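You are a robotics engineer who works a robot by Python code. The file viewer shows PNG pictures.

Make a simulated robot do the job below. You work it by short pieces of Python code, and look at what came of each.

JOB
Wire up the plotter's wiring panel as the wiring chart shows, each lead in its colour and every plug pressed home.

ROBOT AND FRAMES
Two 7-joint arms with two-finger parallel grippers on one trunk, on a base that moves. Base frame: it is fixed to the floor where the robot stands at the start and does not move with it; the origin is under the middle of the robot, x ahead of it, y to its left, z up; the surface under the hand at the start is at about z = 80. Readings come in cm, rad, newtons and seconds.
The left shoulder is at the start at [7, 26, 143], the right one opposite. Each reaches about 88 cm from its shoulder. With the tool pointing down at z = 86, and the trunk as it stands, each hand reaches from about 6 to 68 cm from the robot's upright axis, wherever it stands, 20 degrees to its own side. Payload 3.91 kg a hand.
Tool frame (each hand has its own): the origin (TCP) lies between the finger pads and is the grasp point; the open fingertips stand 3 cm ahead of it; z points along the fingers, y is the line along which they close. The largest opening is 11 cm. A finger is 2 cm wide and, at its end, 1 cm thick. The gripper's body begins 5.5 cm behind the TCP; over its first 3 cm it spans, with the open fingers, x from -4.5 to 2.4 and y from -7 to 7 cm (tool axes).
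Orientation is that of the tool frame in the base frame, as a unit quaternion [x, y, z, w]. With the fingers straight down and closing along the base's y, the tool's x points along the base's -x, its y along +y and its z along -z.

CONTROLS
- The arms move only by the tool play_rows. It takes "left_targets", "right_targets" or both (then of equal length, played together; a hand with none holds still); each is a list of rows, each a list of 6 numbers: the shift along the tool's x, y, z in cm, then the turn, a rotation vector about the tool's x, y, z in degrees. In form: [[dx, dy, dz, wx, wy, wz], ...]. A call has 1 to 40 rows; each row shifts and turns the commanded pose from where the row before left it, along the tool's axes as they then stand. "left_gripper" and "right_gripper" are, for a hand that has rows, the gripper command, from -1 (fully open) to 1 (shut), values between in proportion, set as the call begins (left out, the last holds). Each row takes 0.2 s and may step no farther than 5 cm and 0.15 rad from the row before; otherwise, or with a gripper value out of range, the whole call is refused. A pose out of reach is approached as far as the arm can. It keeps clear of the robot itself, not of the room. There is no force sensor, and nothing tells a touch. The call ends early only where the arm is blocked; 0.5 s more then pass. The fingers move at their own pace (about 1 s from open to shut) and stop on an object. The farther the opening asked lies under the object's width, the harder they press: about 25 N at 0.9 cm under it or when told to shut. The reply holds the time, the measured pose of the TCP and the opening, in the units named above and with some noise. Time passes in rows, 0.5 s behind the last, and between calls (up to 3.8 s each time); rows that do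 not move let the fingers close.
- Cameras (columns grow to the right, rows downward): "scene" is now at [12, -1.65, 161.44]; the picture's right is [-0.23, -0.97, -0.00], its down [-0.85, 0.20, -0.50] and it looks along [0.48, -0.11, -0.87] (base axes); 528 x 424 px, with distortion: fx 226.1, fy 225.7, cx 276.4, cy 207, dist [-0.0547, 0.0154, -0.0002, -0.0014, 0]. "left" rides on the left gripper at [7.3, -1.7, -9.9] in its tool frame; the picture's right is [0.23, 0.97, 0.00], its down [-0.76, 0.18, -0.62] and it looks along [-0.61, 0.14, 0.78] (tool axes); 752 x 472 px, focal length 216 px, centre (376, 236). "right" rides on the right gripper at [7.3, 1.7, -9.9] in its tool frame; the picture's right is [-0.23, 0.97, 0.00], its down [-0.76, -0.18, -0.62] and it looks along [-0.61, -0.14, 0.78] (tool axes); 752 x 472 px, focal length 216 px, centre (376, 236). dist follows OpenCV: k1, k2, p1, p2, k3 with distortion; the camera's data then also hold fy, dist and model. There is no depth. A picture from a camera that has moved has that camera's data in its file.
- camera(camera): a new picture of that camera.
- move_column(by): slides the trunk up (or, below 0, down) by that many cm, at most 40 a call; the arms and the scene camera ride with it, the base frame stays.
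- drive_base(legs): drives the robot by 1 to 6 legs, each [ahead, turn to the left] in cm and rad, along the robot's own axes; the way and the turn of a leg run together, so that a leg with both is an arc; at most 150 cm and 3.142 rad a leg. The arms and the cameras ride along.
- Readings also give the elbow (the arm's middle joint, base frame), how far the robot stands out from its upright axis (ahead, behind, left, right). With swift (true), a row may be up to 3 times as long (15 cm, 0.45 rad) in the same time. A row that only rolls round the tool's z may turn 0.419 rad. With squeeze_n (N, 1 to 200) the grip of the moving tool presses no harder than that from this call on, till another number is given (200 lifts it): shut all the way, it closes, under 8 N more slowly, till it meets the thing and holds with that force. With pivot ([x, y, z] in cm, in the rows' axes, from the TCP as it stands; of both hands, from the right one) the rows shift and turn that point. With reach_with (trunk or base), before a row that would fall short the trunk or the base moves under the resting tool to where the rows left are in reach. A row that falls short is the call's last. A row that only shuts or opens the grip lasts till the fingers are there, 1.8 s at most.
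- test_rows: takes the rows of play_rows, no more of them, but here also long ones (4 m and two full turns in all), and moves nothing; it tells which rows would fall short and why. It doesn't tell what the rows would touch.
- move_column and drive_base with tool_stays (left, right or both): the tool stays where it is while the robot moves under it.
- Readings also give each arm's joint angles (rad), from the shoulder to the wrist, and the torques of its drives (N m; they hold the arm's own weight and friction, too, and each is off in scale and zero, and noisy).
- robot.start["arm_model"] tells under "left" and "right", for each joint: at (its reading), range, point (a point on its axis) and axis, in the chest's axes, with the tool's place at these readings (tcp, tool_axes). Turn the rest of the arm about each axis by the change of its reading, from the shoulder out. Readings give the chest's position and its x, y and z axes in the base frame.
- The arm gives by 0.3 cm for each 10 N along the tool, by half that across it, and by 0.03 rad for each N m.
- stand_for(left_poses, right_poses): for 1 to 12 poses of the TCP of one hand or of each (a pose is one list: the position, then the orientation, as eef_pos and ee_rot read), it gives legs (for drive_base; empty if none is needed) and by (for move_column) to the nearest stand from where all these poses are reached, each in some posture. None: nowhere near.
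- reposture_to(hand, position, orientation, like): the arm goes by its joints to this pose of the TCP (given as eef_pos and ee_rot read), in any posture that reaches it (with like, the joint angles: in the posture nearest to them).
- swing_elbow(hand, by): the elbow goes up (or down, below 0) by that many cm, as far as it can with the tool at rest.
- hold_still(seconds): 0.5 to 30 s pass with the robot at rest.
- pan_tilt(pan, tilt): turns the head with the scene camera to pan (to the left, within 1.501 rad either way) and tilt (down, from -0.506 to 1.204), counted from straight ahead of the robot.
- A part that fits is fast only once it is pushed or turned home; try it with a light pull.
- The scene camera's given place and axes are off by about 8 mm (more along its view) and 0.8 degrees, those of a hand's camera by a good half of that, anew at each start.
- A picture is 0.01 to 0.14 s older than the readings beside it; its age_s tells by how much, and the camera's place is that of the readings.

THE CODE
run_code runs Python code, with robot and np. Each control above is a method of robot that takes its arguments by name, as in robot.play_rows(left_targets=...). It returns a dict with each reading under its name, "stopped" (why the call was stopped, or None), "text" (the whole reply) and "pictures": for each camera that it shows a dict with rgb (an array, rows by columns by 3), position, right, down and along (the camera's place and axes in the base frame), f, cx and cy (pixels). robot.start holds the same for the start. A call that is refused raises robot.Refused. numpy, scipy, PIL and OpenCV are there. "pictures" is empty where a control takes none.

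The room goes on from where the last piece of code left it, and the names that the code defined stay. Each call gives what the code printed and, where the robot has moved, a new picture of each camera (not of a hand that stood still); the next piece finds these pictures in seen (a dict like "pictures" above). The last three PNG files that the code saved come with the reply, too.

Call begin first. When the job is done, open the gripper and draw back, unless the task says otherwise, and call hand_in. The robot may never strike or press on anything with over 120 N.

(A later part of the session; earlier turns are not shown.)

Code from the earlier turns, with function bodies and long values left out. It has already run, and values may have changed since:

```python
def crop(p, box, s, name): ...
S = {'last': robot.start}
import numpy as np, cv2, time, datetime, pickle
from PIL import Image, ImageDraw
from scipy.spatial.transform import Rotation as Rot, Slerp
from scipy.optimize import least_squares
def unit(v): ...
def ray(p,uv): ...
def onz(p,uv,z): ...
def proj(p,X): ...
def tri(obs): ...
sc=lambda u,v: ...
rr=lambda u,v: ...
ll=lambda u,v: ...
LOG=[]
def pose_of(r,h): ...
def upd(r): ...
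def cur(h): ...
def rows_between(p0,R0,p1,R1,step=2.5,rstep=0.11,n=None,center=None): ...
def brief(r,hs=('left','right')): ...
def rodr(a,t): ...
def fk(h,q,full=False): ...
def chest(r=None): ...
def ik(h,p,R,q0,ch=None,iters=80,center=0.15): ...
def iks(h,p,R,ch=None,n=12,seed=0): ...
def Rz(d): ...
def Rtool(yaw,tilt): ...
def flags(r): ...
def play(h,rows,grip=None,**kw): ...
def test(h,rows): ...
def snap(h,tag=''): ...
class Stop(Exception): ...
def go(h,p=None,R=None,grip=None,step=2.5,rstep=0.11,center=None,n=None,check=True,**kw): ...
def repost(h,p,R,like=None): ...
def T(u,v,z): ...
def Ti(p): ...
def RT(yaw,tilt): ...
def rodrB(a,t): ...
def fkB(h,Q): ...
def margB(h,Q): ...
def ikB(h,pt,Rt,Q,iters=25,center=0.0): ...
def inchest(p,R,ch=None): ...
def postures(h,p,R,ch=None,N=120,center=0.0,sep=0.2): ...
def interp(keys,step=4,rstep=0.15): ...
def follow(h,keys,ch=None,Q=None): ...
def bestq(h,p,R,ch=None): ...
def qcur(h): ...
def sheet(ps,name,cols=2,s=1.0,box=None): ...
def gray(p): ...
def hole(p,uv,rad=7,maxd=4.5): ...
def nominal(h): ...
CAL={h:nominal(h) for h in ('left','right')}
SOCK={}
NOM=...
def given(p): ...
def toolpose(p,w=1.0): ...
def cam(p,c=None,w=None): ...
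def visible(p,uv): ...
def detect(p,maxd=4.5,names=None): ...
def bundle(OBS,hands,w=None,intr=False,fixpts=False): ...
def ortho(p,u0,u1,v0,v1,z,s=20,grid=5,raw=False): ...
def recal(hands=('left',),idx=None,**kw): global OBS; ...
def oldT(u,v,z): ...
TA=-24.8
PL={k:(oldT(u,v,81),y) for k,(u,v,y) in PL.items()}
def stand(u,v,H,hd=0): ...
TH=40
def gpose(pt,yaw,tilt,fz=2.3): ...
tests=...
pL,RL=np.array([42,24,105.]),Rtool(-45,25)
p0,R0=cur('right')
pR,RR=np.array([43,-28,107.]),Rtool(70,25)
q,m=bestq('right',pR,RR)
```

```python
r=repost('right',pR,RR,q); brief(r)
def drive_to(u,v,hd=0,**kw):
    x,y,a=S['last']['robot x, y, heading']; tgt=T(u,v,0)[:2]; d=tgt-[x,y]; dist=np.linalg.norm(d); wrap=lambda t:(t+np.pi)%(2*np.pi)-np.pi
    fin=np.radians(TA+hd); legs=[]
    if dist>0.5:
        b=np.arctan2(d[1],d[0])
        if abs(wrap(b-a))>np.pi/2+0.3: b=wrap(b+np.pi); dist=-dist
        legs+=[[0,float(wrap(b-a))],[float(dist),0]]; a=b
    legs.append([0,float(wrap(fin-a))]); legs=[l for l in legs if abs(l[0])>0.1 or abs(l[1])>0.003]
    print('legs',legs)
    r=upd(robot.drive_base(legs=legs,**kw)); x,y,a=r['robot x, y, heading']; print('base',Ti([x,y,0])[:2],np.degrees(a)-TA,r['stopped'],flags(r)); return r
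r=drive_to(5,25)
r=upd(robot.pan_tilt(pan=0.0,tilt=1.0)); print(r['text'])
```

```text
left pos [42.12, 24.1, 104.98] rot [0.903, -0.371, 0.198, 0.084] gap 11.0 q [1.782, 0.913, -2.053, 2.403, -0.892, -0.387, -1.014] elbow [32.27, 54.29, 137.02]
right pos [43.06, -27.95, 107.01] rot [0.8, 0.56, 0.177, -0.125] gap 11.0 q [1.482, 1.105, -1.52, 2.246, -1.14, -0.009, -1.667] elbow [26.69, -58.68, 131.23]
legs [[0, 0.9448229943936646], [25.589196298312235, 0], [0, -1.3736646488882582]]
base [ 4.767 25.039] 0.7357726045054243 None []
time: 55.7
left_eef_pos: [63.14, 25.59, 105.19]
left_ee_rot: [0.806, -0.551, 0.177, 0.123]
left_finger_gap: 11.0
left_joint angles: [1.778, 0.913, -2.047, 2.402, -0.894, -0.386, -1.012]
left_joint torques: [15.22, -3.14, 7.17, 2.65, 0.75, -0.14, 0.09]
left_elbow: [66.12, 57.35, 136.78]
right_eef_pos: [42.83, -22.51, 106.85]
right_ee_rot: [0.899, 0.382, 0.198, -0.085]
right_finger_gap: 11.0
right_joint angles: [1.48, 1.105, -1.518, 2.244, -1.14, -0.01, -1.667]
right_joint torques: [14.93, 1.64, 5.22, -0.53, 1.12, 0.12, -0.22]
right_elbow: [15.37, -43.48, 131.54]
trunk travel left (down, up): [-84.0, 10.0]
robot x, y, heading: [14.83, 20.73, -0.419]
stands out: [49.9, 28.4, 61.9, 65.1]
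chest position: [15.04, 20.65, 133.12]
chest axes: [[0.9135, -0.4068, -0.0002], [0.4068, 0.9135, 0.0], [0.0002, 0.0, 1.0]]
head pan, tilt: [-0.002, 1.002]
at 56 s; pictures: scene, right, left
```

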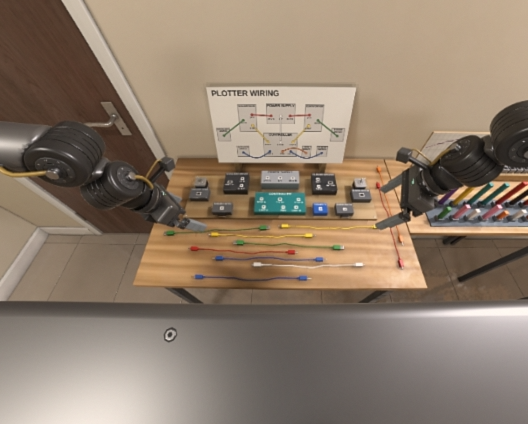

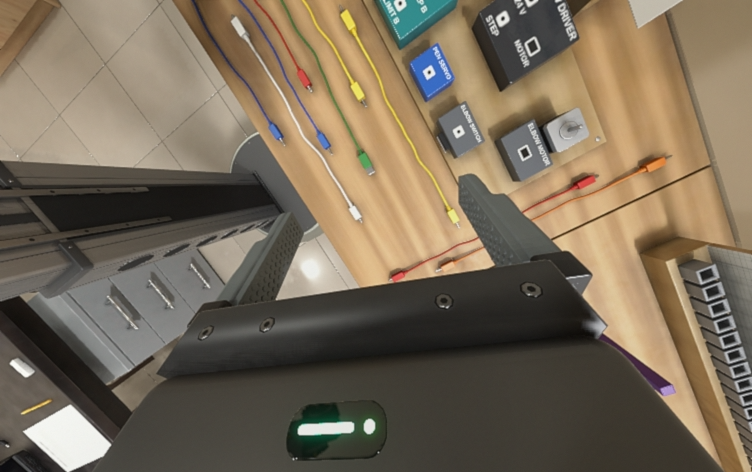

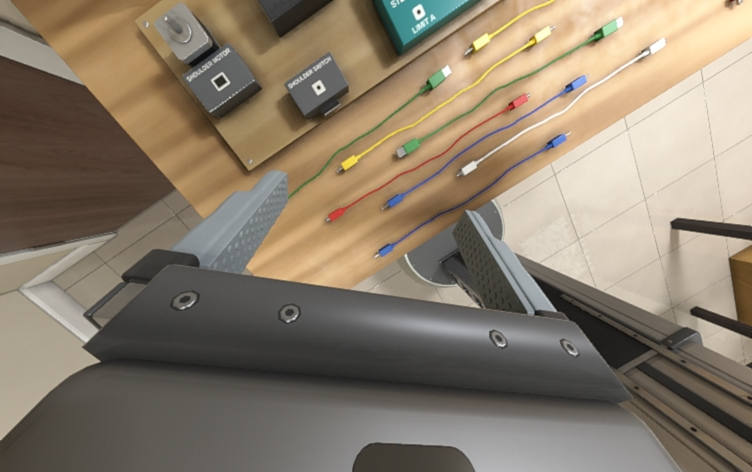

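```python
lib9 = r'''
def yt_of(h,R):
    Rt=Rz(TA).T@R; y=Rt[:,1]; hx=np.cross(y,[0,0,-1.]); yaw=np.degrees(np.arctan2(hx[1],hx[0])); hx=unit(hx)
    tilt=np.degrees(np.arctan2(Rt[:,2]@hx,-Rt[2,2]))
    if h=='right' and yaw>140: yaw-=360
    if h=='left' and yaw<-140: yaw+=360
    return yaw,tilt
def rows_from(poses):
    rows=[]
    for (pp,RR),(p,R) in zip(poses[:-1],poses[1:]):
        rows.append([float(x) for x in np.r_[RR.T@(p-pp),np.degrees(Rot.from_matrix(RR.T@R).as_rotvec())]])
    return rows
def yt_path(h,p0,R0,p1,yaw,tilt,step=2.5,rstep=0.11,c=(0,0,0),n=None):
    y0,t0=yt_of(h,R0); c=np.asarray(c,float); dR=Rot.from_matrix(RT(y0,t0).T@R0).as_rotvec()
    q0=p0+R0@c; q1=np.asarray(p1)+RT(yaw,tilt)@c; ang=np.radians(np.hypot(yaw-y0,tilt-t0))
    n=n or int(max(1,np.ceil((np.linalg.norm(q1-q0)+ang*np.linalg.norm(c))/step),np.ceil(ang/rstep))); out=[]
    for t in np.linspace(0,1,n+1):
        R=RT(y0+(yaw-y0)*t,t0+(tilt-t0)*t)@Rot.from_rotvec(dR*(1-t)).as_matrix(); out.append((q0+(q1-q0)*t-R@c,R))
    return out
def thin(poses,n=40):
    if len(poses)<=n+1: return poses
    return [poses[int(round(i))] for i in np.linspace(0,len(poses)-1,n+1)]
def check(h,poses):
    t=robot.test_rows(**{h+'_targets':rows_from(thin(poses))})['text']
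    return ('would fall short' not in t),t
def run(h,poses,grip=None,chk=True,quiet=False,**kw):
    if chk:
        ok,t=check(h,poses)
        if not ok: raise Stop(t)
    r=play(h,rows_from(poses),grip,**kw); p,R=poses[-1]
    p1,R1=cur(h); e=np.linalg.norm(p1-p); a=np.degrees(np.linalg.norm(Rot.from_matrix(R1.T@R).as_rotvec()))
    if (e>0.35 or a>1) and not quiet: print('  (off by %.2f cm %.2f deg)'%(e,a),Ti(p1-p))
    if r.get('bad'): raise Stop('move ended short')
    return r
def gy(h,p,yaw,tilt,grip=None,step=2.5,rstep=0.11,c=(0,0,0),**kw):
    return run(h,yt_path(h,*cur(h),p,yaw,tilt,step,rstep,c),grip,**kw)
def where(hs=('left','right')):
    for h in hs:
        p,R=cur(h); print(h,Ti(p).round(2),np.round(yt_of(h,R),1),'gap',S['last'][h+'_finger_gap'],'q',qcur(h).round(2),'elbow',Ti(S['last'][h+'_elbow']).round(0))
'''
open('lib9.py','w').write(lib9); exec(lib9)
snap('left'); snap('right'); snap('scene'); where()
ps=[]
for u,v,z,yw,tl in [(62,22,95,90,25),(64,12,94,55,35),(64,0,95,0,35),(64,16,94,0,30),(62,10,96,-40,10),(64,14,94,-90,-10),(66,22,93,-120,-35),(66,20,93,-150,-30),(66,10,93,-180,-30),(62,14,96,-180,0)]:
    try:
        gy('right',T(u,v,z),yw,tl); ps.append(snap('right','cal')); print(ps[-1]['i'],qcur('right'))
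    except Stop as e: print('skip',(u,v,z,yw,tl),e)
sheet(ps,'a.png',2,1,(0,0,752,300))
```

```text
left [ 46.58  49.71 105.19] [-44.   24.9] gap 11.0 q [ 1.78  0.91 -2.05  2.4  -0.89 -0.39 -1.01] elbow [ 36.  80. 137.]
right [ 48.32  -2.47 106.85] [70.9 24.9] gap 11.0 q [ 1.48  1.1  -1.52  2.24 -1.14 -0.01 -1.67] elbow [ 32. -33. 132.]
20 [ 1.344  0.283 -1.649  1.333 -1.     0.047 -2.112]
21 [ 1.161  0.621 -1.508  1.618 -0.764 -0.283 -1.761]
22 [ 1.096  0.724 -1.4    1.796 -1.033 -0.866 -0.806]
23 [ 1.192  0.278 -1.494  1.545 -1.295 -0.85  -0.449]
24 [ 1.504  0.257 -1.862  1.466 -1.323 -0.202  0.36 ]
25 [ 1.403  0.274 -1.73   1.223 -1.18   0.017  0.963]
26 [ 1.178  0.36  -1.52   1.391 -0.775 -0.257  1.342]
27 [ 1.15   0.319 -1.457  1.457 -0.956 -0.623  1.894]
28 [ 1.115  0.422 -1.377  1.548 -1.197 -0.859  2.438]
29 [ 1.393  0.209 -1.599  1.253 -1.461 -0.145  2.627]
at 77 s; pictures: scene, right, a.png
```

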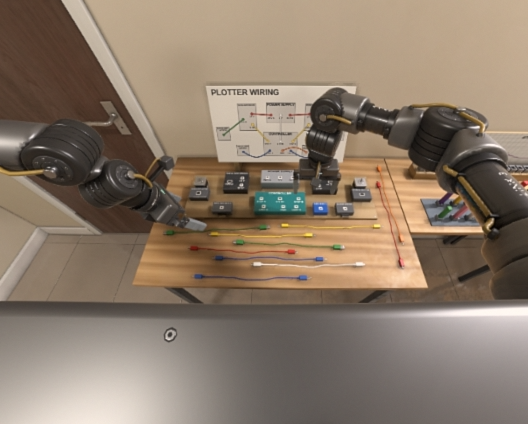

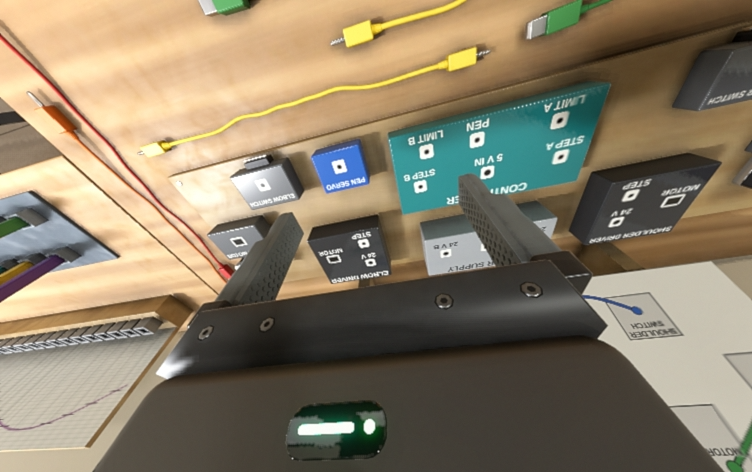

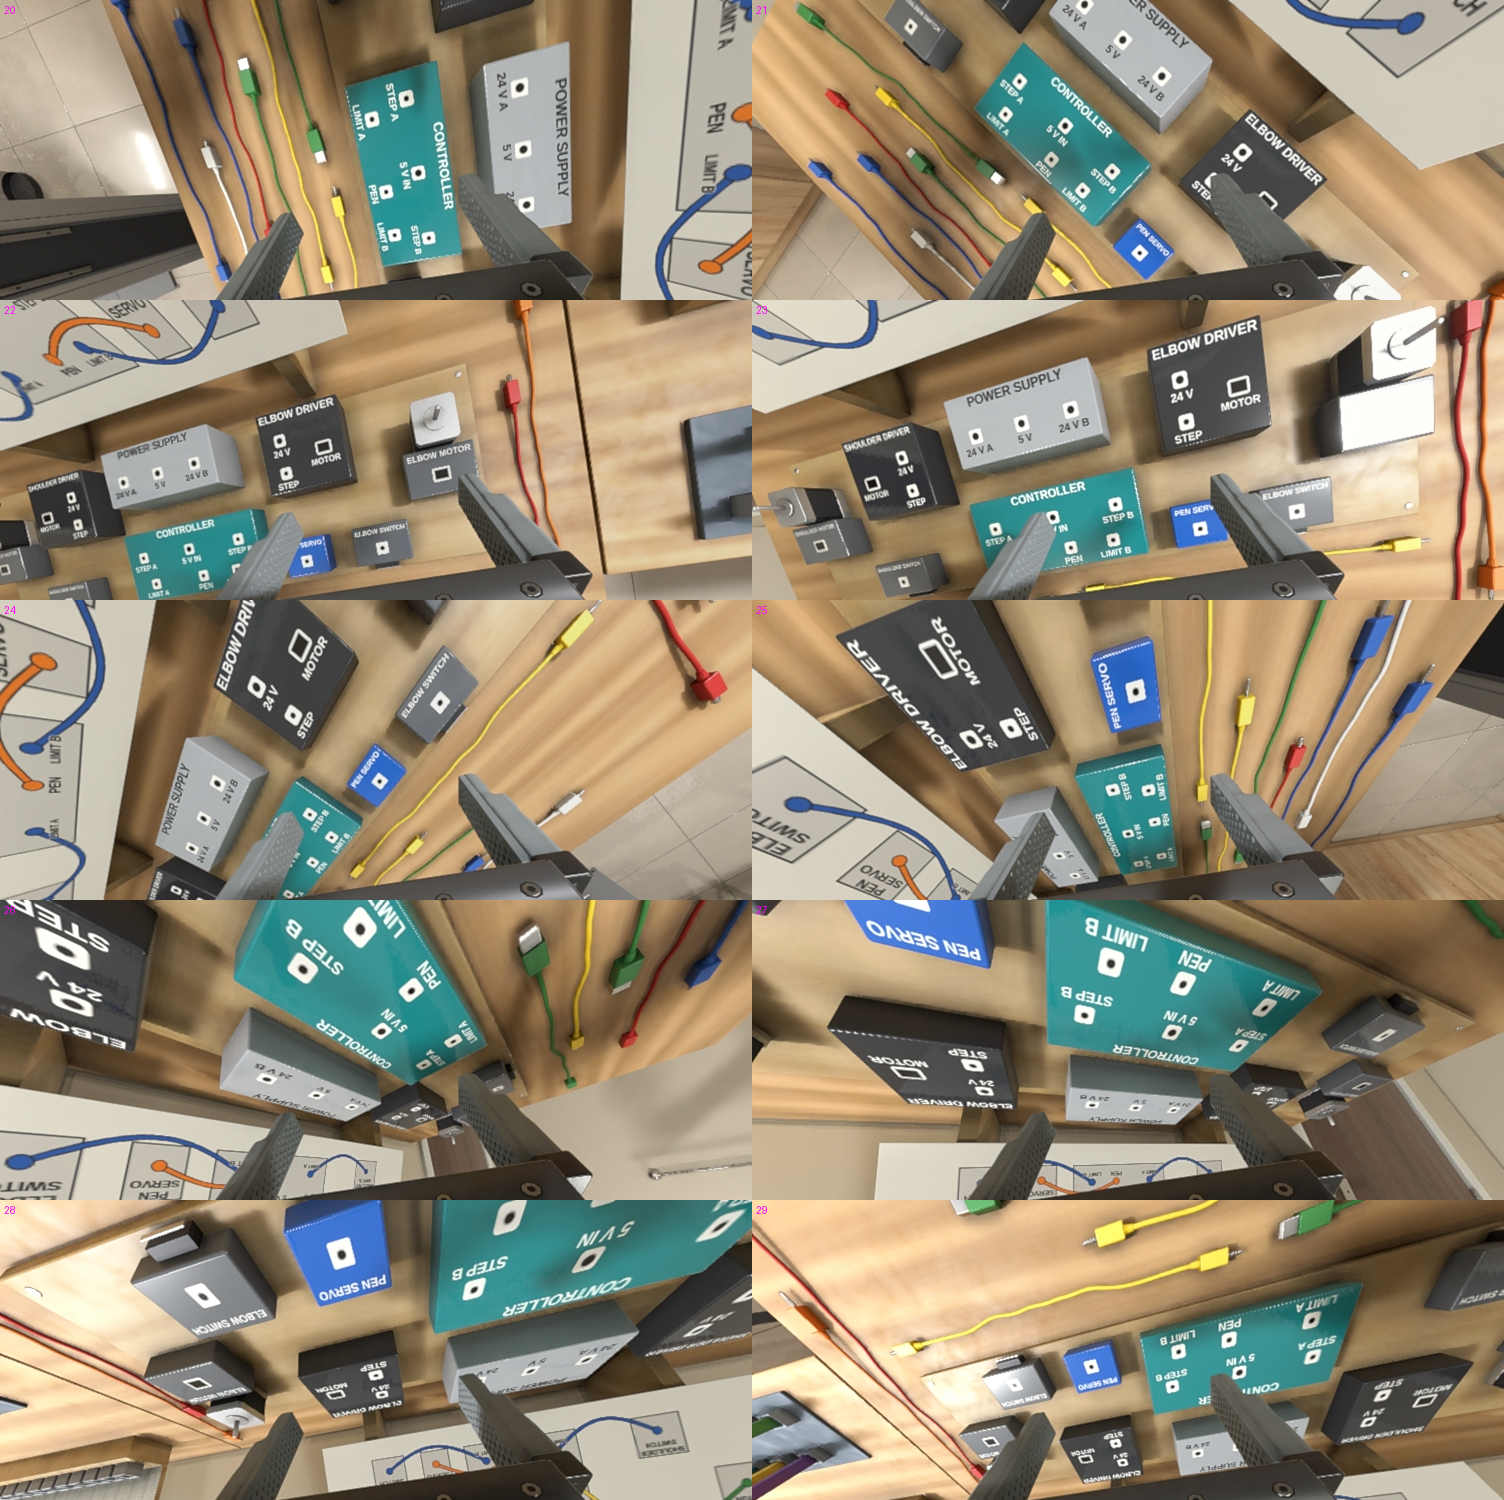

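```python
gy('right',T(56,-4,100),-110,-30)
ps=[]
for u,v,z,yw,tl in [(62,28,95,-90,25),(64,38,94,-55,35),(64,50,95,0,35),(64,34,94,0,30),(62,40,96,40,10),(64,36,94,90,-10),(66,28,93,120,-35),(66,30,93,150,-30),(66,44,93,180,-30),(62,36,96,180,-5)]:
    try:
        gy('left',T(u,v,z),yw,tl); ps.append(snap('left','cal')); print(ps[-1]['i'],qcur('left'))
    except Stop as e: print('skip',(u,v,z,yw,tl),e)
```

```text
30 [ 1.503  0.192 -2.028  1.33  -0.695  0.218 -1.941]
31 [ 1.375  0.55  -1.901  1.609 -0.518 -0.199 -1.614]
32 [ 1.351  0.665 -1.81   1.794 -0.857 -0.771 -0.677]
33 [ 1.353  0.213 -1.749  1.538 -1.169 -0.705 -0.339]
34 [ 1.567  0.209 -1.96   1.456 -1.244 -0.126  0.37 ]
35 [ 1.429  0.218 -1.777  1.182 -1.164  0.063  0.963]
36 [ 1.201  0.323 -1.545  1.368 -0.766 -0.23   1.342]
37 [ 1.164  0.279 -1.477  1.436 -0.951 -0.618  1.888]
38 [ 1.121  0.48  -1.382  1.566 -1.154 -0.822  2.367]
39 [ 1.346  0.204 -1.527  1.304 -1.461 -0.284  2.63 ]
at 99 s; pictures: scene, right, left
```

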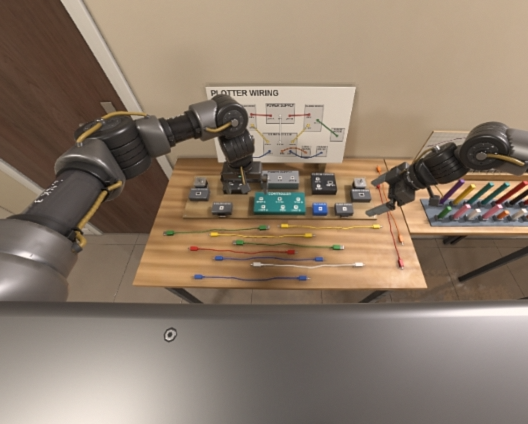

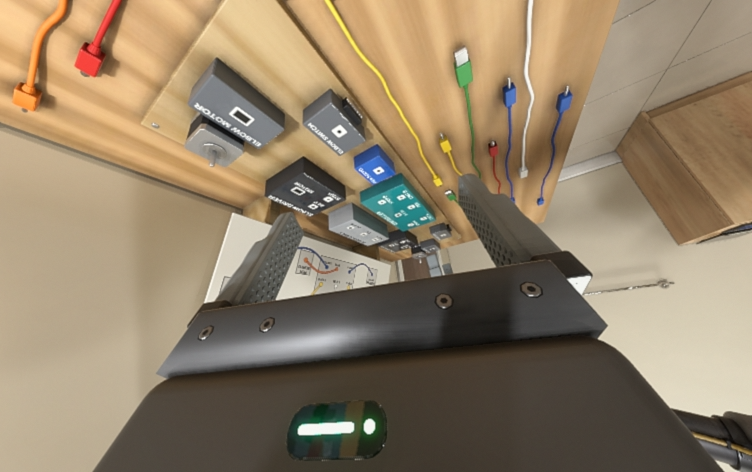

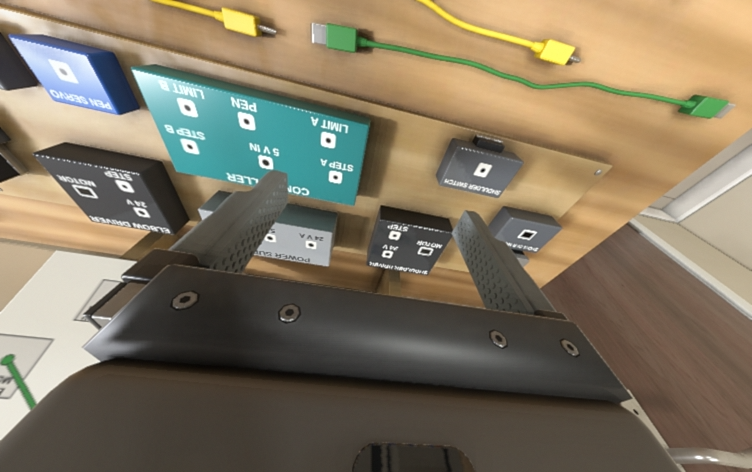

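```python
lib10 = r'''
from scipy.sparse import lil_matrix
SIG=[0.05,np.radians(0.12)]
def perturb(c,y):
    """small shift/turn of the tool pose (about the TCP) of a calibrated picture"""
    o=dict(c); dR=Rot.from_rotvec(y[3:6]).as_matrix()
    o['position']=c['tp']+y[:3]+dR@(c['position']-c['tp'])
    for k in ('right','down','along'): o[k]=dR@c[k]
    o['tp']=c['tp']+y[:3]; o['tR']=dR@c['tR']; return o
def bundle2(OBS,hands=('left','right'),w=0.5,intr=(0.5,0.5,0.5)):
    OBS={i:m for i,m in OBS.items() if len(m)>=3}; names=sorted({n for m in OBS.values() for n in m}); ids=list(OBS); k=9; o1=2*k; o2=o1+3*len(names)
    def un(x):
        C={}
        for j,h in enumerate(('left','right')):
            y=x[j*k:j*k+k]; C[h]=dict(t=NOM[h]['t']+y[:3],R=NOM[h]['R']@Rot.from_rotvec(y[3:6]).as_matrix(),f=216+y[6],cx=376+y[7],cy=236+y[8])
        return C,{n:SOCK[n]+x[o1+3*j:][:3] for j,n in enumerate(names)}
    def res(x,split=False):
        C,X=un(x); out={}
        for j,i in enumerate(ids):
            m=OBS[i]; c=perturb(cam(LOG[i],C[LOG[i]['cam']],w),x[o2+6*j:o2+6*j+6]); out[i]=proj(c,np.array([X[n] for n in m]))-np.array(list(m.values()))
        if split: return out
        r=np.concatenate([v.ravel() for v in out.values()])/0.15; r=np.sign(r)*np.sqrt(2*1.5**2*(np.sqrt(1+(r/1.5)**2)-1))
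        pr=[np.r_[x[j*k:j*k+3]/1.0,x[j*k+3:j*k+6]/0.03,x[j*k+6:j*k+9]/np.array(intr)] for j in range(2)]
        return np.concatenate([r]+pr+[x[o1:o2]*0.2,(x[o2:].reshape(-1,6)/np.repeat(SIG,3)).ravel()])
    s=least_squares(res,np.zeros(o2+6*len(ids))+1e-6,x_scale='jac',max_nfev=25)
    C,X=un(s.x); return C,X,res(s.x,True),s,dict(zip(ids,s.x[o2:].reshape(-1,6)))
'''
open('lib10.py','w').write(lib10); exec(lib10)
CAL['right']=nominal('right')
t=time.time()
for it in range(2):
    OBS={p['i']:detect(p,maxd=7 if it==0 else 2.5) for p in LOG if p['cam']!='scene'}
    C,X,R_,s,D=bundle2(OBS,intr=(0.05,1,1)); CAL.update(C); SOCK.update(X)
    print('cost',s.cost,sum(len(m) for m in OBS.values()),time.time()-t)
cov=np.sqrt(np.diag(np.linalg.inv(s.jac.T@s.jac)))
for j,h in enumerate(('left','right')): print(h,s.x[9*j:9*j+3],np.degrees(s.x[9*j+3:9*j+6]),s.x[9*j+6:9*j+9],'sd',cov[9*j:9*j+3],CAL[h]['t'])
for i in D: print(i,LOG[i]['cam'],len(R_[i]),round(float(np.median(np.linalg.norm(R_[i],axis=1))),2),Ti(D[i][:3]),np.degrees(D[i][3:]), Ti(toolpose(LOG[i],1)[0]-LOG[i]['tp']))
for n in SOCK: print(n,Ti(SOCK[n]))
```

```text
cost 81.84465380151174 390 124.19465827941895
cost 78.10380750437704 394 259.7317018508911
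left [-0.452  0.079  0.757] [ 0.367 -0.478  0.284] [-0.004 -0.548 -0.58 ] sd [0.017 0.019 0.031] [ 6.873 -1.591 -9.108]
right [-0.169  0.224  0.124] [ 0.19  -0.347  0.123] [-0.007 -0.458 -0.456] sd [0.021 0.021 0.034] [ 7.501  1.954 -9.696]
0 left 11 0.03 [-0.024  0.005 -0.021] [ 0.055  0.023 -0.014] [-0.003  0.065  0.005]
1 right 9 0.02 [-0.     0.025  0.004] [ 0.047 -0.019  0.006] [ 0. -0.  0.]
2 left 7 0.03 [-0.033 -0.009  0.016] [-0.023  0.069 -0.016] [-0.027  0.039 -0.049]
4 left 4 0.06 [ 0.019 -0.064  0.01 ] [-0.096 -0.004 -0.077] [-0.072  0.013 -0.051]
6 left 4 0.09 [ 0.016 -0.107 -0.033] [-0.08   0.057 -0.155] [ 0.019  0.152 -0.091]
7 left 17 0.03 [ 0.016 -0.064 -0.057] [-0.105  0.016 -0.052] [ 0.067  0.083 -0.019]
8 left 17 0.02 [ 0.02  -0.054 -0.001] [-0.017 -0.034  0.058] [ 0.023 -0.047  0.047]
9 left 15 0.03 [-0.035  0.014 -0.002] [-0.034  0.008 -0.038] [0.009 0.046 0.109]
10 left 11 0.04 [ 0.051 -0.003 -0.017] [ 0.08  -0.06  -0.026] [-0.006  0.014  0.033]
11 left 11 0.03 [-0.012  0.036  0.022] [ 0.026  0.025 -0.008] [ 0.008 -0.047 -0.197]
12 left 11 0.03 [-0.006 -0.071  0.051] [ 0.056 -0.032 -0.037] [ 0.085  0.007 -0.056]
13 left 10 0.03 [ 0.001  0.073 -0.044] [0.037 0.004 0.026] [0.178 0.055 0.066]
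14 left 3 0.1 [0.    0.049 0.023] [-0.041 -0.058 -0.036] [-0.152  0.217 -0.062]
15 left 6 0.02 [ 0.014  0.021 -0.014] [ 0.06  -0.021  0.117] [-0.097  0.109 -0.179]
16 left 8 0.03 [-0.008  0.025  0.039] [-0.099 -0.005 -0.012] [-0.038  0.111 -0.131]
17 left 3 0.05 [-0.021  0.007 -0.033] [ 0.105  0.068 -0.021] [ 0.182  0.014 -0.242]
18 right 5 0.1 [-0.022  0.022  0.035] [ 0.095 -0.058 -0.027] [-0.254 -0.249 -0.008]
20 right 9 0.03 [0.046 0.016 0.03 ] [ 0.008 -0.058  0.031] [-0.27  -0.528  0.009]
21 right 11 0.02 [ 0.063 -0.044 -0.039] [ 0.026 -0.018  0.05 ] [-0.417 -0.332 -0.185]
22 right 18 0.02 [ 0.069 -0.023  0.041] [ 0.018 -0.055  0.024] [-0.435 -0.087 -0.138]
23 right 18 0.03 [-0.016  0.062 -0.036] [-0.02   0.001 -0.037] [-0.507  0.009 -0.267]
24 right 12 0.03 [0.031 0.037 0.006] [ 0.049 -0.014  0.015] [-0.368  0.318  0.056]
25 right 12 0.05 [ 0.002 -0.003  0.076] [ 0.04  -0.032 -0.028] [0.018 0.243 0.107]
26 right 11 0.03 [ 0.004 -0.018 -0.05 ] [-0.029 -0.033  0.022] [0.047 0.077 0.272]
27 right 13 0.03 [ 0.067  0.039 -0.056] [ 0.056 -0.051  0.041] [0.109 0.094 0.151]
28 right 10 0.03 [ 0.025 -0.083  0.063] [-0.02  -0.021 -0.063] [ 0.184 -0.058  0.144]
29 right 16 0.03 [0.007 0.068 0.007] [ 0.021 -0.031 -0.017] [ 0.327 -0.051  0.013]
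30 left 9 0.04 [-0.054  0.018  0.01 ] [-0.018  0.047  0.07 ] [ 0.066  0.07  -0.089]
31 left 9 0.03 [-0.057 -0.003  0.028] [ 0.009  0.033 -0.055] [-0.149  0.199 -0.132]
32 left 14 0.03 [-0.004  0.032 -0.007] [0.015 0.017 0.044] [ 0.031 -0.078 -0.014]
33 left 17 0.03 [-0.025  0.007  0.027] [ 0.012  0.036 -0.068] [ 0.049  0.017 -0.125]
34 left 11 0.02 [ 0.002  0.056 -0.004] [ 0.088 -0.003  0.057] [-0.052 -0.043  0.157]
35 left 7 0.08 [-0.025 -0.03   0.009] [-0.04   0.051 -0.067] [ 0.064 -0.111 -0.021]
36 left 7 0.03 [-0.049 -0.075  0.001] [ 0.043  0.023 -0.072] [-0.162 -0.124 -0.062]
37 left 13 0.05 [0.003 0.025 0.014] [ 0.011 -0.047 -0.077] [-0.051 -0.052  0.07 ]
38 left 7 0.04 [-0.072 -0.018 -0.054] [ 0.035  0.022 -0.044] [ 0.081 -0.084 -0.101]
39 left 17 0.04 [ 0.007  0.031 -0.043] [ 0.046 -0.044  0.015] [ 0.07  -0.071 -0.051]
C_5 [66.044 25.067 83.79 ]
C_LA [62.457 31.08  83.802]
C_LB [62.427 19.074 83.791]
C_PEN [62.437 23.876 83.796]
C_SA [66.062 32.072 83.799]
C_SB [66.028 18.064 83.786]
ED_24 [75.61   9.932 84.374]
ED_M [73.802  5.12  84.363]
ED_ST [72.009  9.944 84.379]
EM [68.364 -6.461 83.763]
ES [61.885  1.062 83.575]
PEN [61.904 10.067 83.583]
PS_5 [75.249 25.042 85.391]
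PS_A [75.263 30.043 85.394]
PS_B [75.236 20.039 85.385]
SD_24 [75.684 40.149 84.404]
SD_M [73.899 44.966 84.405]
SD_ST [72.084 40.158 84.41 ]
SM [68.525 56.591 83.816]
SS [61.993 46.589 83.615]
at 99 s; pictures: none, as the robot has not moved
```

```python
# re-centre the nominal mount on the mean of all readings
for h in ('left','right'):
    ps=[p for p in LOG if p['cam']==h]
    tm=np.mean([p['tR'].T@(p['position']-p['tp']) for p in ps],0)
    Rm=Rot.from_matrix([p['tR'].T@given(p)[1] for p in ps]).mean().as_matrix()
    old=[cam(p) for p in ps]; print(h,tm,np.degrees(Rot.from_matrix(NOM[h]['R'].T@Rm).as_rotvec()))
    NOM[h]=dict(t=tm,R=Rm); tps=[toolpose(p,0.5) for p in ps]
    CAL[h]['t']=np.mean([R.T@(o['position']-t) for o,(t,R) in zip(old,tps)],0)
    CAL[h]['R']=Rot.from_matrix([R.T@given(o)[1] for o,(t,R) in zip(old,tps)]).mean().as_matrix()
    print(CAL[h]['t'], np.abs([cam(p)['position']-o['position'] for p,o in zip(ps,old)]).max())
lib11 = r'''
def loc(p,verbose=False):
    """calibrated picture, its pose refined on the sockets seen"""
    if 'loc' in p: return p['loc']
    c=cam(p); m=detect(p,maxd=3.0); m={n:v for n,v in m.items() if n not in USED}
    if len(m)>=2:
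        for it in range(2):
            X=np.array([SOCK[n] for n in m]); uv=np.array(list(m.values()))
            f=lambda y:np.r_[((proj(perturb(c,y),X)-uv)/0.1).ravel(),y/np.repeat([0.05,np.radians(0.07)],3)]
            s=least_squares(f,np.zeros(6),loss='soft_l1',f_scale=1.5,x_scale=[.05]*3+[.001]*3)
            e=np.linalg.norm(proj(perturb(c,s.x),X)-uv,axis=1)
            if e.max()<0.5 or (e<0.5).sum()<2: break
            m={n:v for (n,v),ee in zip(m.items(),e) if ee<0.5}
        c=perturb(c,s.x)
        if verbose: print('loc',p['i'],len(m),'res',np.round(np.median(e),2),Ti(s.x[:3]),np.degrees(s.x[3:]))
    c['nloc']=len(m); p['loc']=c; return c
USED=set()
def save():
    pickle.dump(dict(CAL=CAL,NOM=NOM,SOCK=SOCK,TA=TA),open('state.pkl','wb'))
'''
open('lib11.py','w').write(lib11); exec(lib11); save()
gy('left',T(52,36,106),100,-40)
gy('right',T(56,18,95),-175,-40,grip=1)
gy('left',T(50,33,102),90,-40)
where()
p=snap('left','gripper'); pr=snap('right','closed')
```

```text
left [ 7.289 -1.7   -9.839] [ 0.036 -0.058  0.014]
[ 6.855 -1.607 -9.095] 4.3927289894440946e-05
right [ 7.333  1.678 -9.917] [0.016 0.005 0.006]
[ 7.333  1.928 -9.745] 0.0002656747851546015
Traceback (most recent call last):
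  File "code29", line 34, in <module>
    gy('right',T(56,18,95),-175,-40,grip=1)
    ~~^^^^^^^^^^^^^^^^^^^^^^^^^^^^^^^^^^^^^
Stop: right hand would fall short: row 11 (row 11: joint 5, 7 at its end (1 is at the shoulder); short by 1.3 cm and 0.07 rad; another posture of the arm reaches the last pose; with reach_with the robot looks for a place from which the rows are in reach)
at 103 s; pictures: scene, left
```

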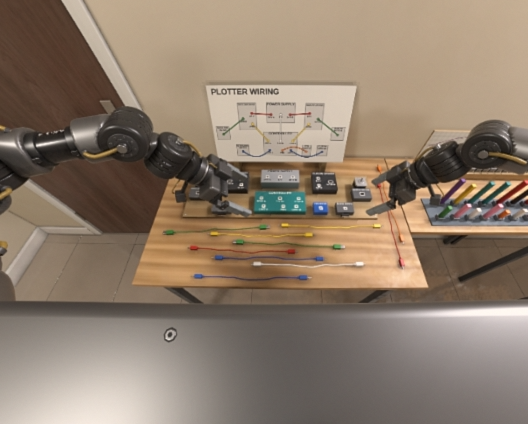

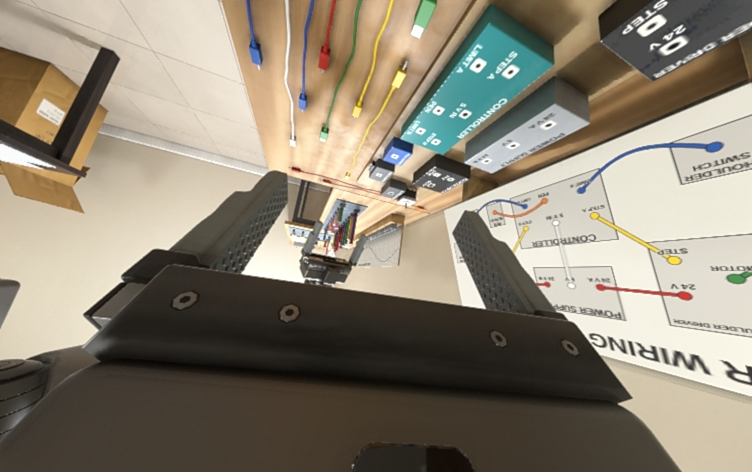

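```python
gy('left',T(50,33,106),120,-40)
gy('right',T(60,20,95),-150,-40,grip=1)
where()
p=snap('left','gripper'); pr=snap('right','closed')
def toolview(p,h_pose,plane='xz',off=0.0,xr=(-9,12),zr=(-22,5),s=40,grid=1):
    """rectify picture p on a plane of another tool's frame; right = +x, down = +z"""
    c=loc(p); tp,tR=h_pose; xs=xr[0]+(np.arange(int((xr[1]-xr[0])*s))+.5)/s; zs=zr[0]+(np.arange(int((zr[1]-zr[0])*s))+.5)/s
    ZZ,XX=np.meshgrid(zs,xs,indexing='ij'); O=np.full_like(XX,off)
    L=np.stack([XX,O,ZZ],-1) if plane=='xz' else np.stack([O,XX,ZZ],-1)
    uv=proj(c,L@tR.T+tp).astype(np.float32)
    im=Image.fromarray(cv2.remap(np.asarray(p['rgb'],np.uint8),uv[...,0],uv[...,1],cv2.INTER_CUBIC)); d=ImageDraw.Draw(im,'RGBA')
    for x in np.arange(np.ceil(xr[0]),xr[1],grid): d.line([((x-xr[0])*s,0),((x-xr[0])*s,im.height)],fill=(0,255,255,130 if x==0 else 45)); d.text(((x-xr[0])*s+2,1),'%g'%x,fill=(255,0,255))
    for z in np.arange(np.ceil(zr[0]),zr[1],grid): d.line([(0,(z-zr[0])*s),(im.width,(z-zr[0])*s)],fill=(0,255,255,130 if z==0 else 45)); d.text((1,(z-zr[0])*s+1),'%g'%z,fill=(255,0,255))
    return np.array(im)
c=loc(pr,True); print('left cam in right tool',c['tR'].T@(loc(p,True)['position']-c['tp']))
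Image.fromarray(toolview(p,(c['tp'],c['tR']))).save('a.png')
```

```text
left [ 49.99  32.93 105.86] [120.  -39.7] gap 11.0 q [ 1.42  0.63 -1.59  2.26 -0.91 -0.48  1.92] elbow [ 43.  72. 127.]
right [59.84 19.96 94.85] [-150.1  -40.3] gap 0.0 q [ 1.23  0.43 -1.69  1.85 -0.75 -0.85  2.08] elbow [ 46. -13. 120.]
loc 41 11 res 0.03 [-0.027  0.031  0.034] [0.044 0.038 0.022]
loc 40 10 res 0.04 [ 0.053 -0.042 -0.029] [-0.003  0.024 -0.045]
left cam in right tool [ -6.123  27.121 -12.772]
at 107 s; pictures: scene, right, left, a.png
```

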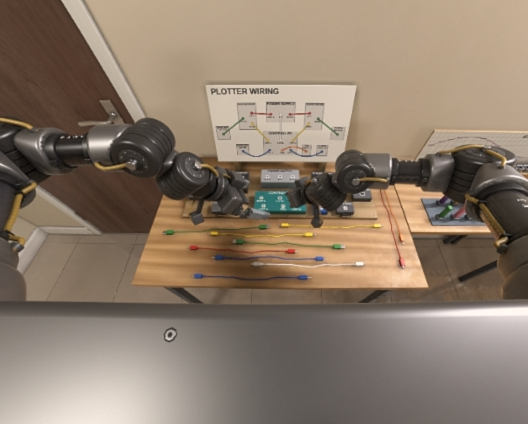

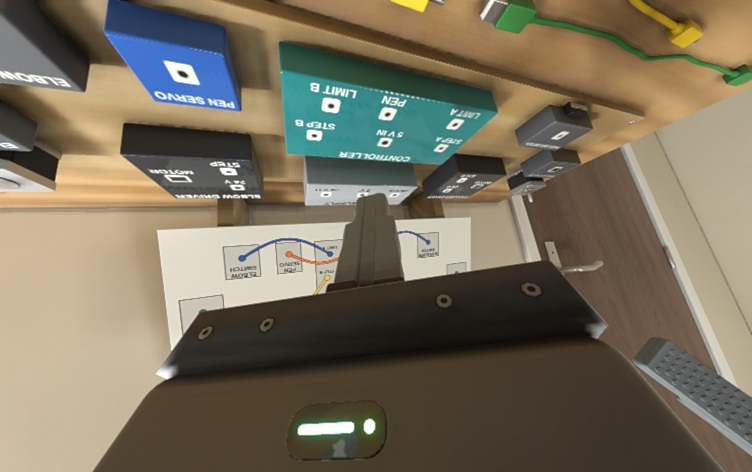

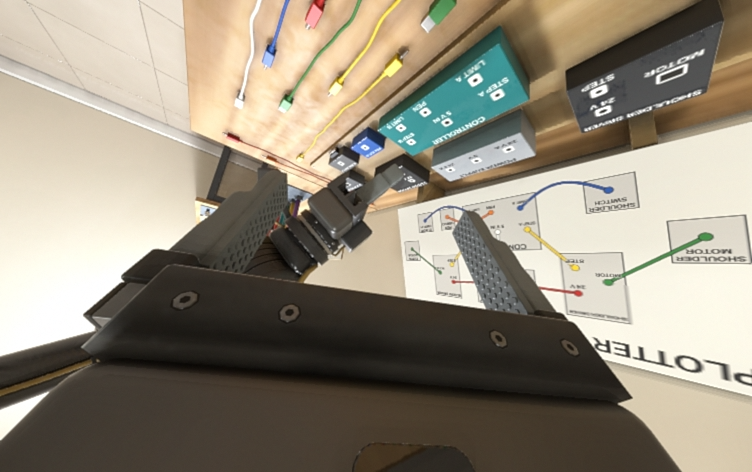

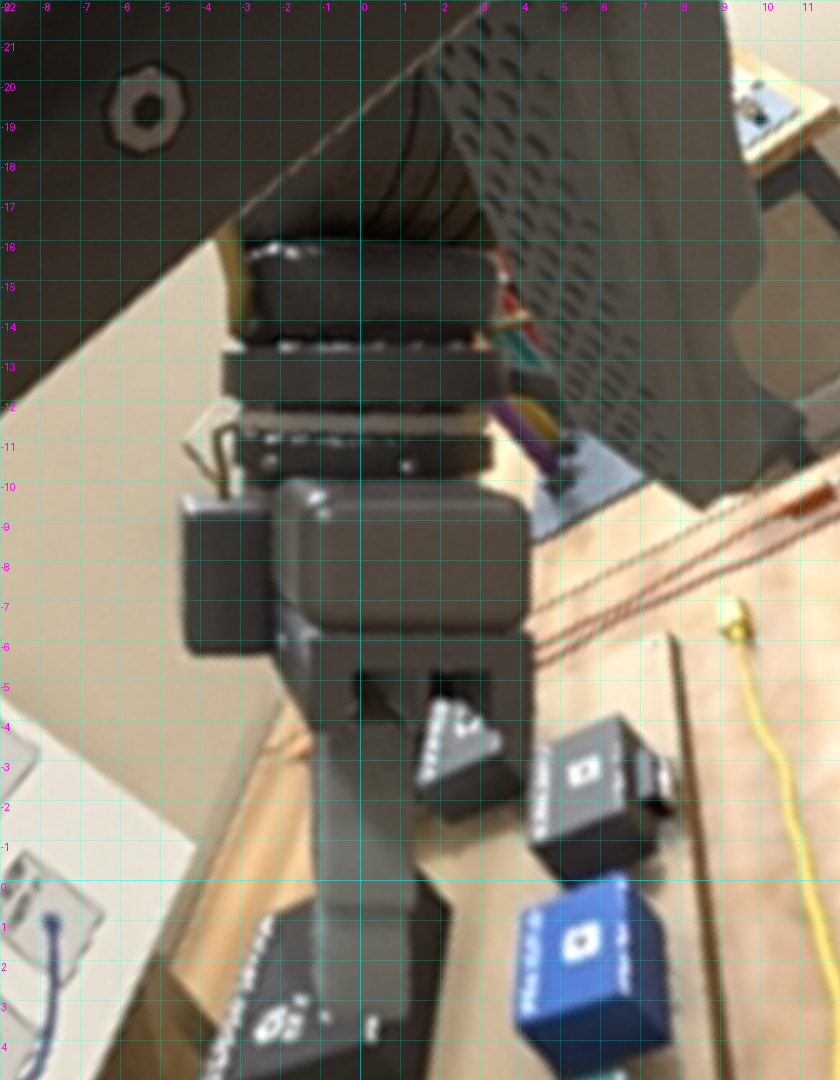

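```python
gy('left',T(55,35,100),110,-40)
gy('right',T(62,18,93),-155,-15)
p1=snap('left','gripper'); c1=loc(snap('right'),True); print(c1['tR'].T@(loc(p1,True)['position']-c1['tp']))
gy('right',T(62,16,91),-70,-15,grip=0.75)
p2=snap('left','gripper'); c2=loc(snap('right'),True); print(c2['tR'].T@(loc(p2,True)['position']-c2['tp']))
where()
sheet([toolview(p1,(c1['tp'],c1['tR']),zr=(-16,5),xr=(-7,12)),toolview(p2,(c2['tp'],c2['tR']),'yz',0,zr=(-16,5),xr=(-10,10))],'a.png')
```

```text
loc 43 16 res 0.04 [ 0.022 -0.005  0.062] [-0.025 -0.106  0.129]
loc 42 11 res 0.07 [ 0.023 -0.035  0.007] [-0.008  0.025 -0.008]
[-2.68  29.681 -8.956]
loc 45 9 res 0.03 [0.04  0.073 0.016] [ 0.092 -0.04   0.037]
loc 44 11 res 0.09 [ 0.021 -0.027  0.009] [-0.007  0.025 -0.022]
[-33.219   1.477  -3.312]
left [ 55.09  34.91 100.  ] [110.1 -40. ] gap 11.0 q [ 1.3   0.68 -1.6   1.96 -0.74 -0.23  1.42] elbow [ 42.  73. 123.]
right [61.98 15.9  90.97] [-70.  -14.5] gap 1.39 q [ 1.45  0.24 -1.94  1.24 -0.99  0.2   0.71] elbow [ 49.  -6. 126.]
at 113 s; pictures: scene, right, left, a.png
```

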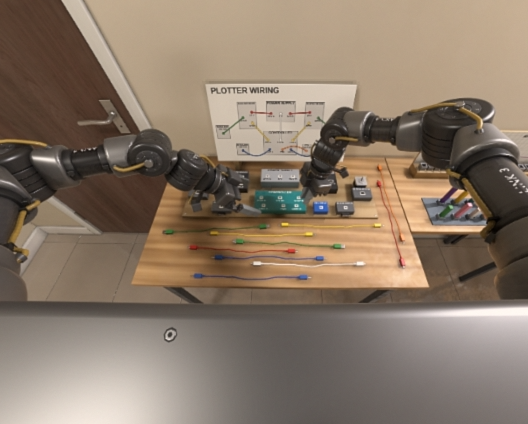

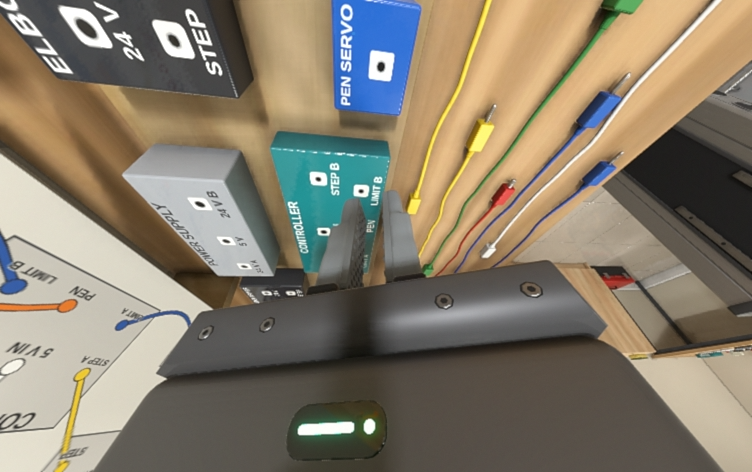

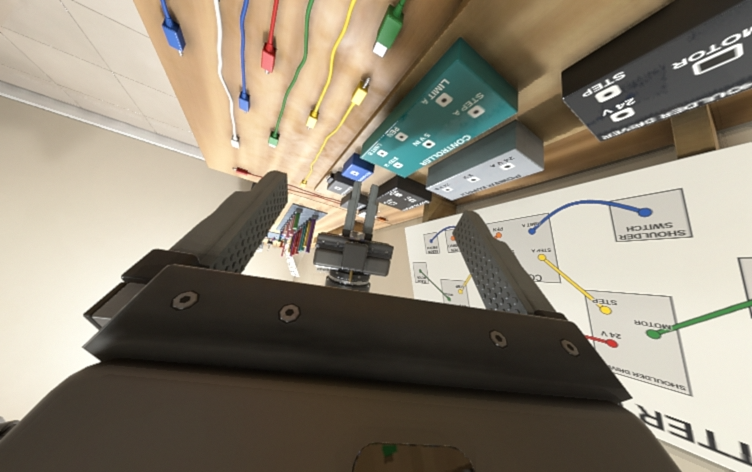

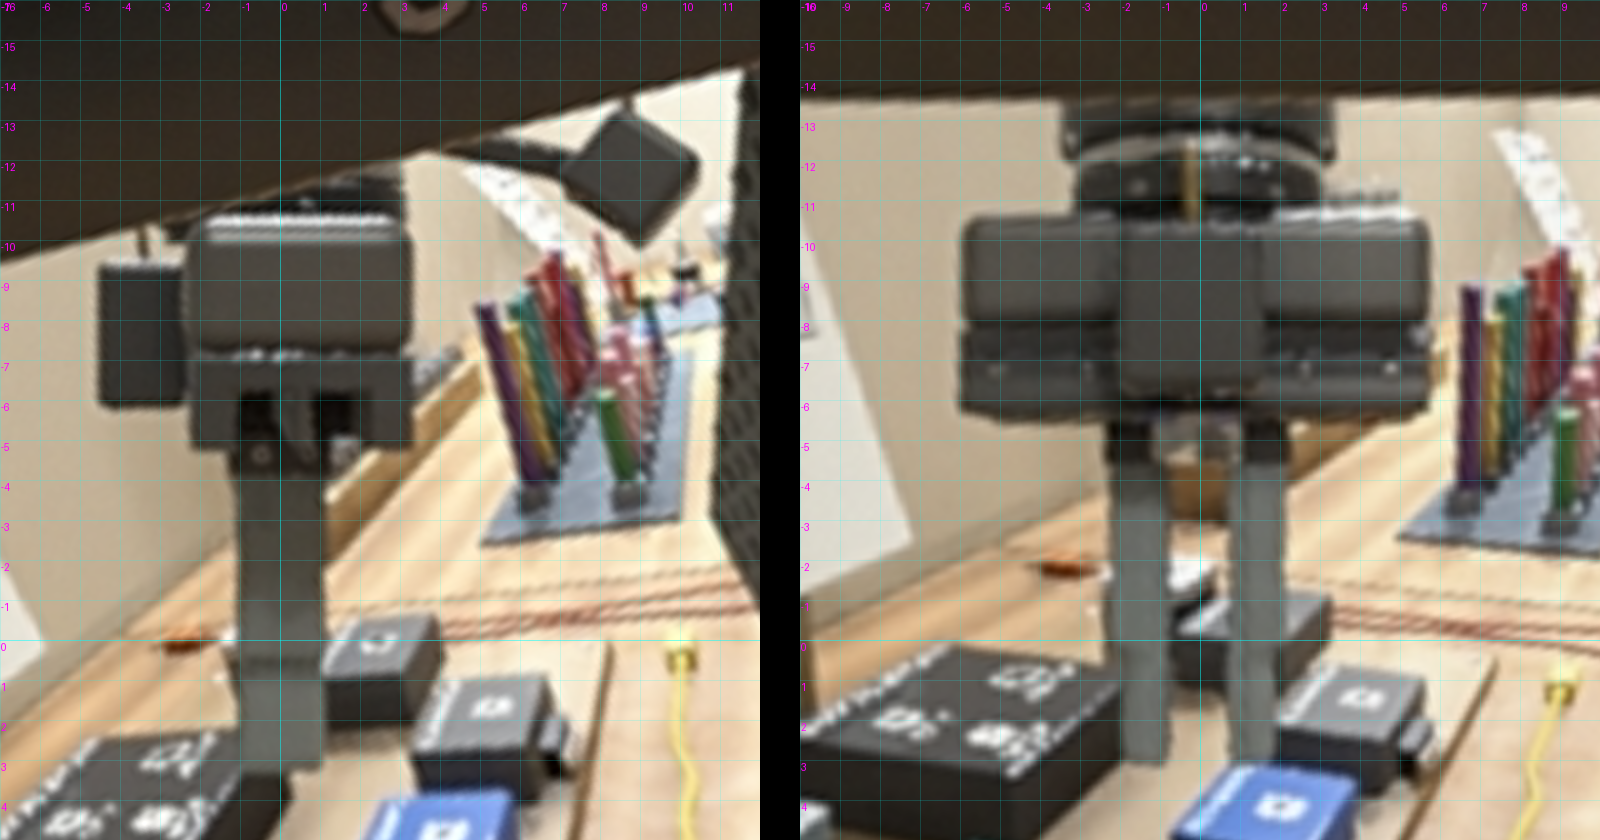

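```python
gy('right',T(54,-2,102),-100,-30)
gy('left',T(52,30,98),0,20)
gy('left',T(46,23,92),-90,45,grip=0.5); pa=snap('left','R1R')
gy('left',T(46,23.5,87),-90,50); pb=snap('left','R1R')
where()
ca,cb=loc(pa,True),loc(pb,True)
sheet([ortho(pa,42,50,16,26,81.2,s=70,grid=1),ortho(pb,42,50,16,26,81.2,s=70,grid=1)],'a.png')
```

```text
left [46.16 23.54 86.72] [-89.9  50.1] gap 2.76 q [ 1.22  0.36 -2.17  1.73 -0.06 -0.08 -2.06] elbow [ 45.  62. 118.]
right [ 54.11  -1.7  102.02] [-100.   -30.1] gap 1.39 q [ 1.5   1.02 -1.72  1.93 -0.92  0.13  1.1 ] elbow [ 35. -31. 130.]
loc 46 5 res 0.01 [-0.045  0.028 -0.1  ] [ 0.038  0.04  -0.008]
loc 47 4 res 0.03 [-0.058  0.034  0.003] [ 0.059 -0.004 -0.066]
at 124 s; pictures: scene, right, left, a.png
```

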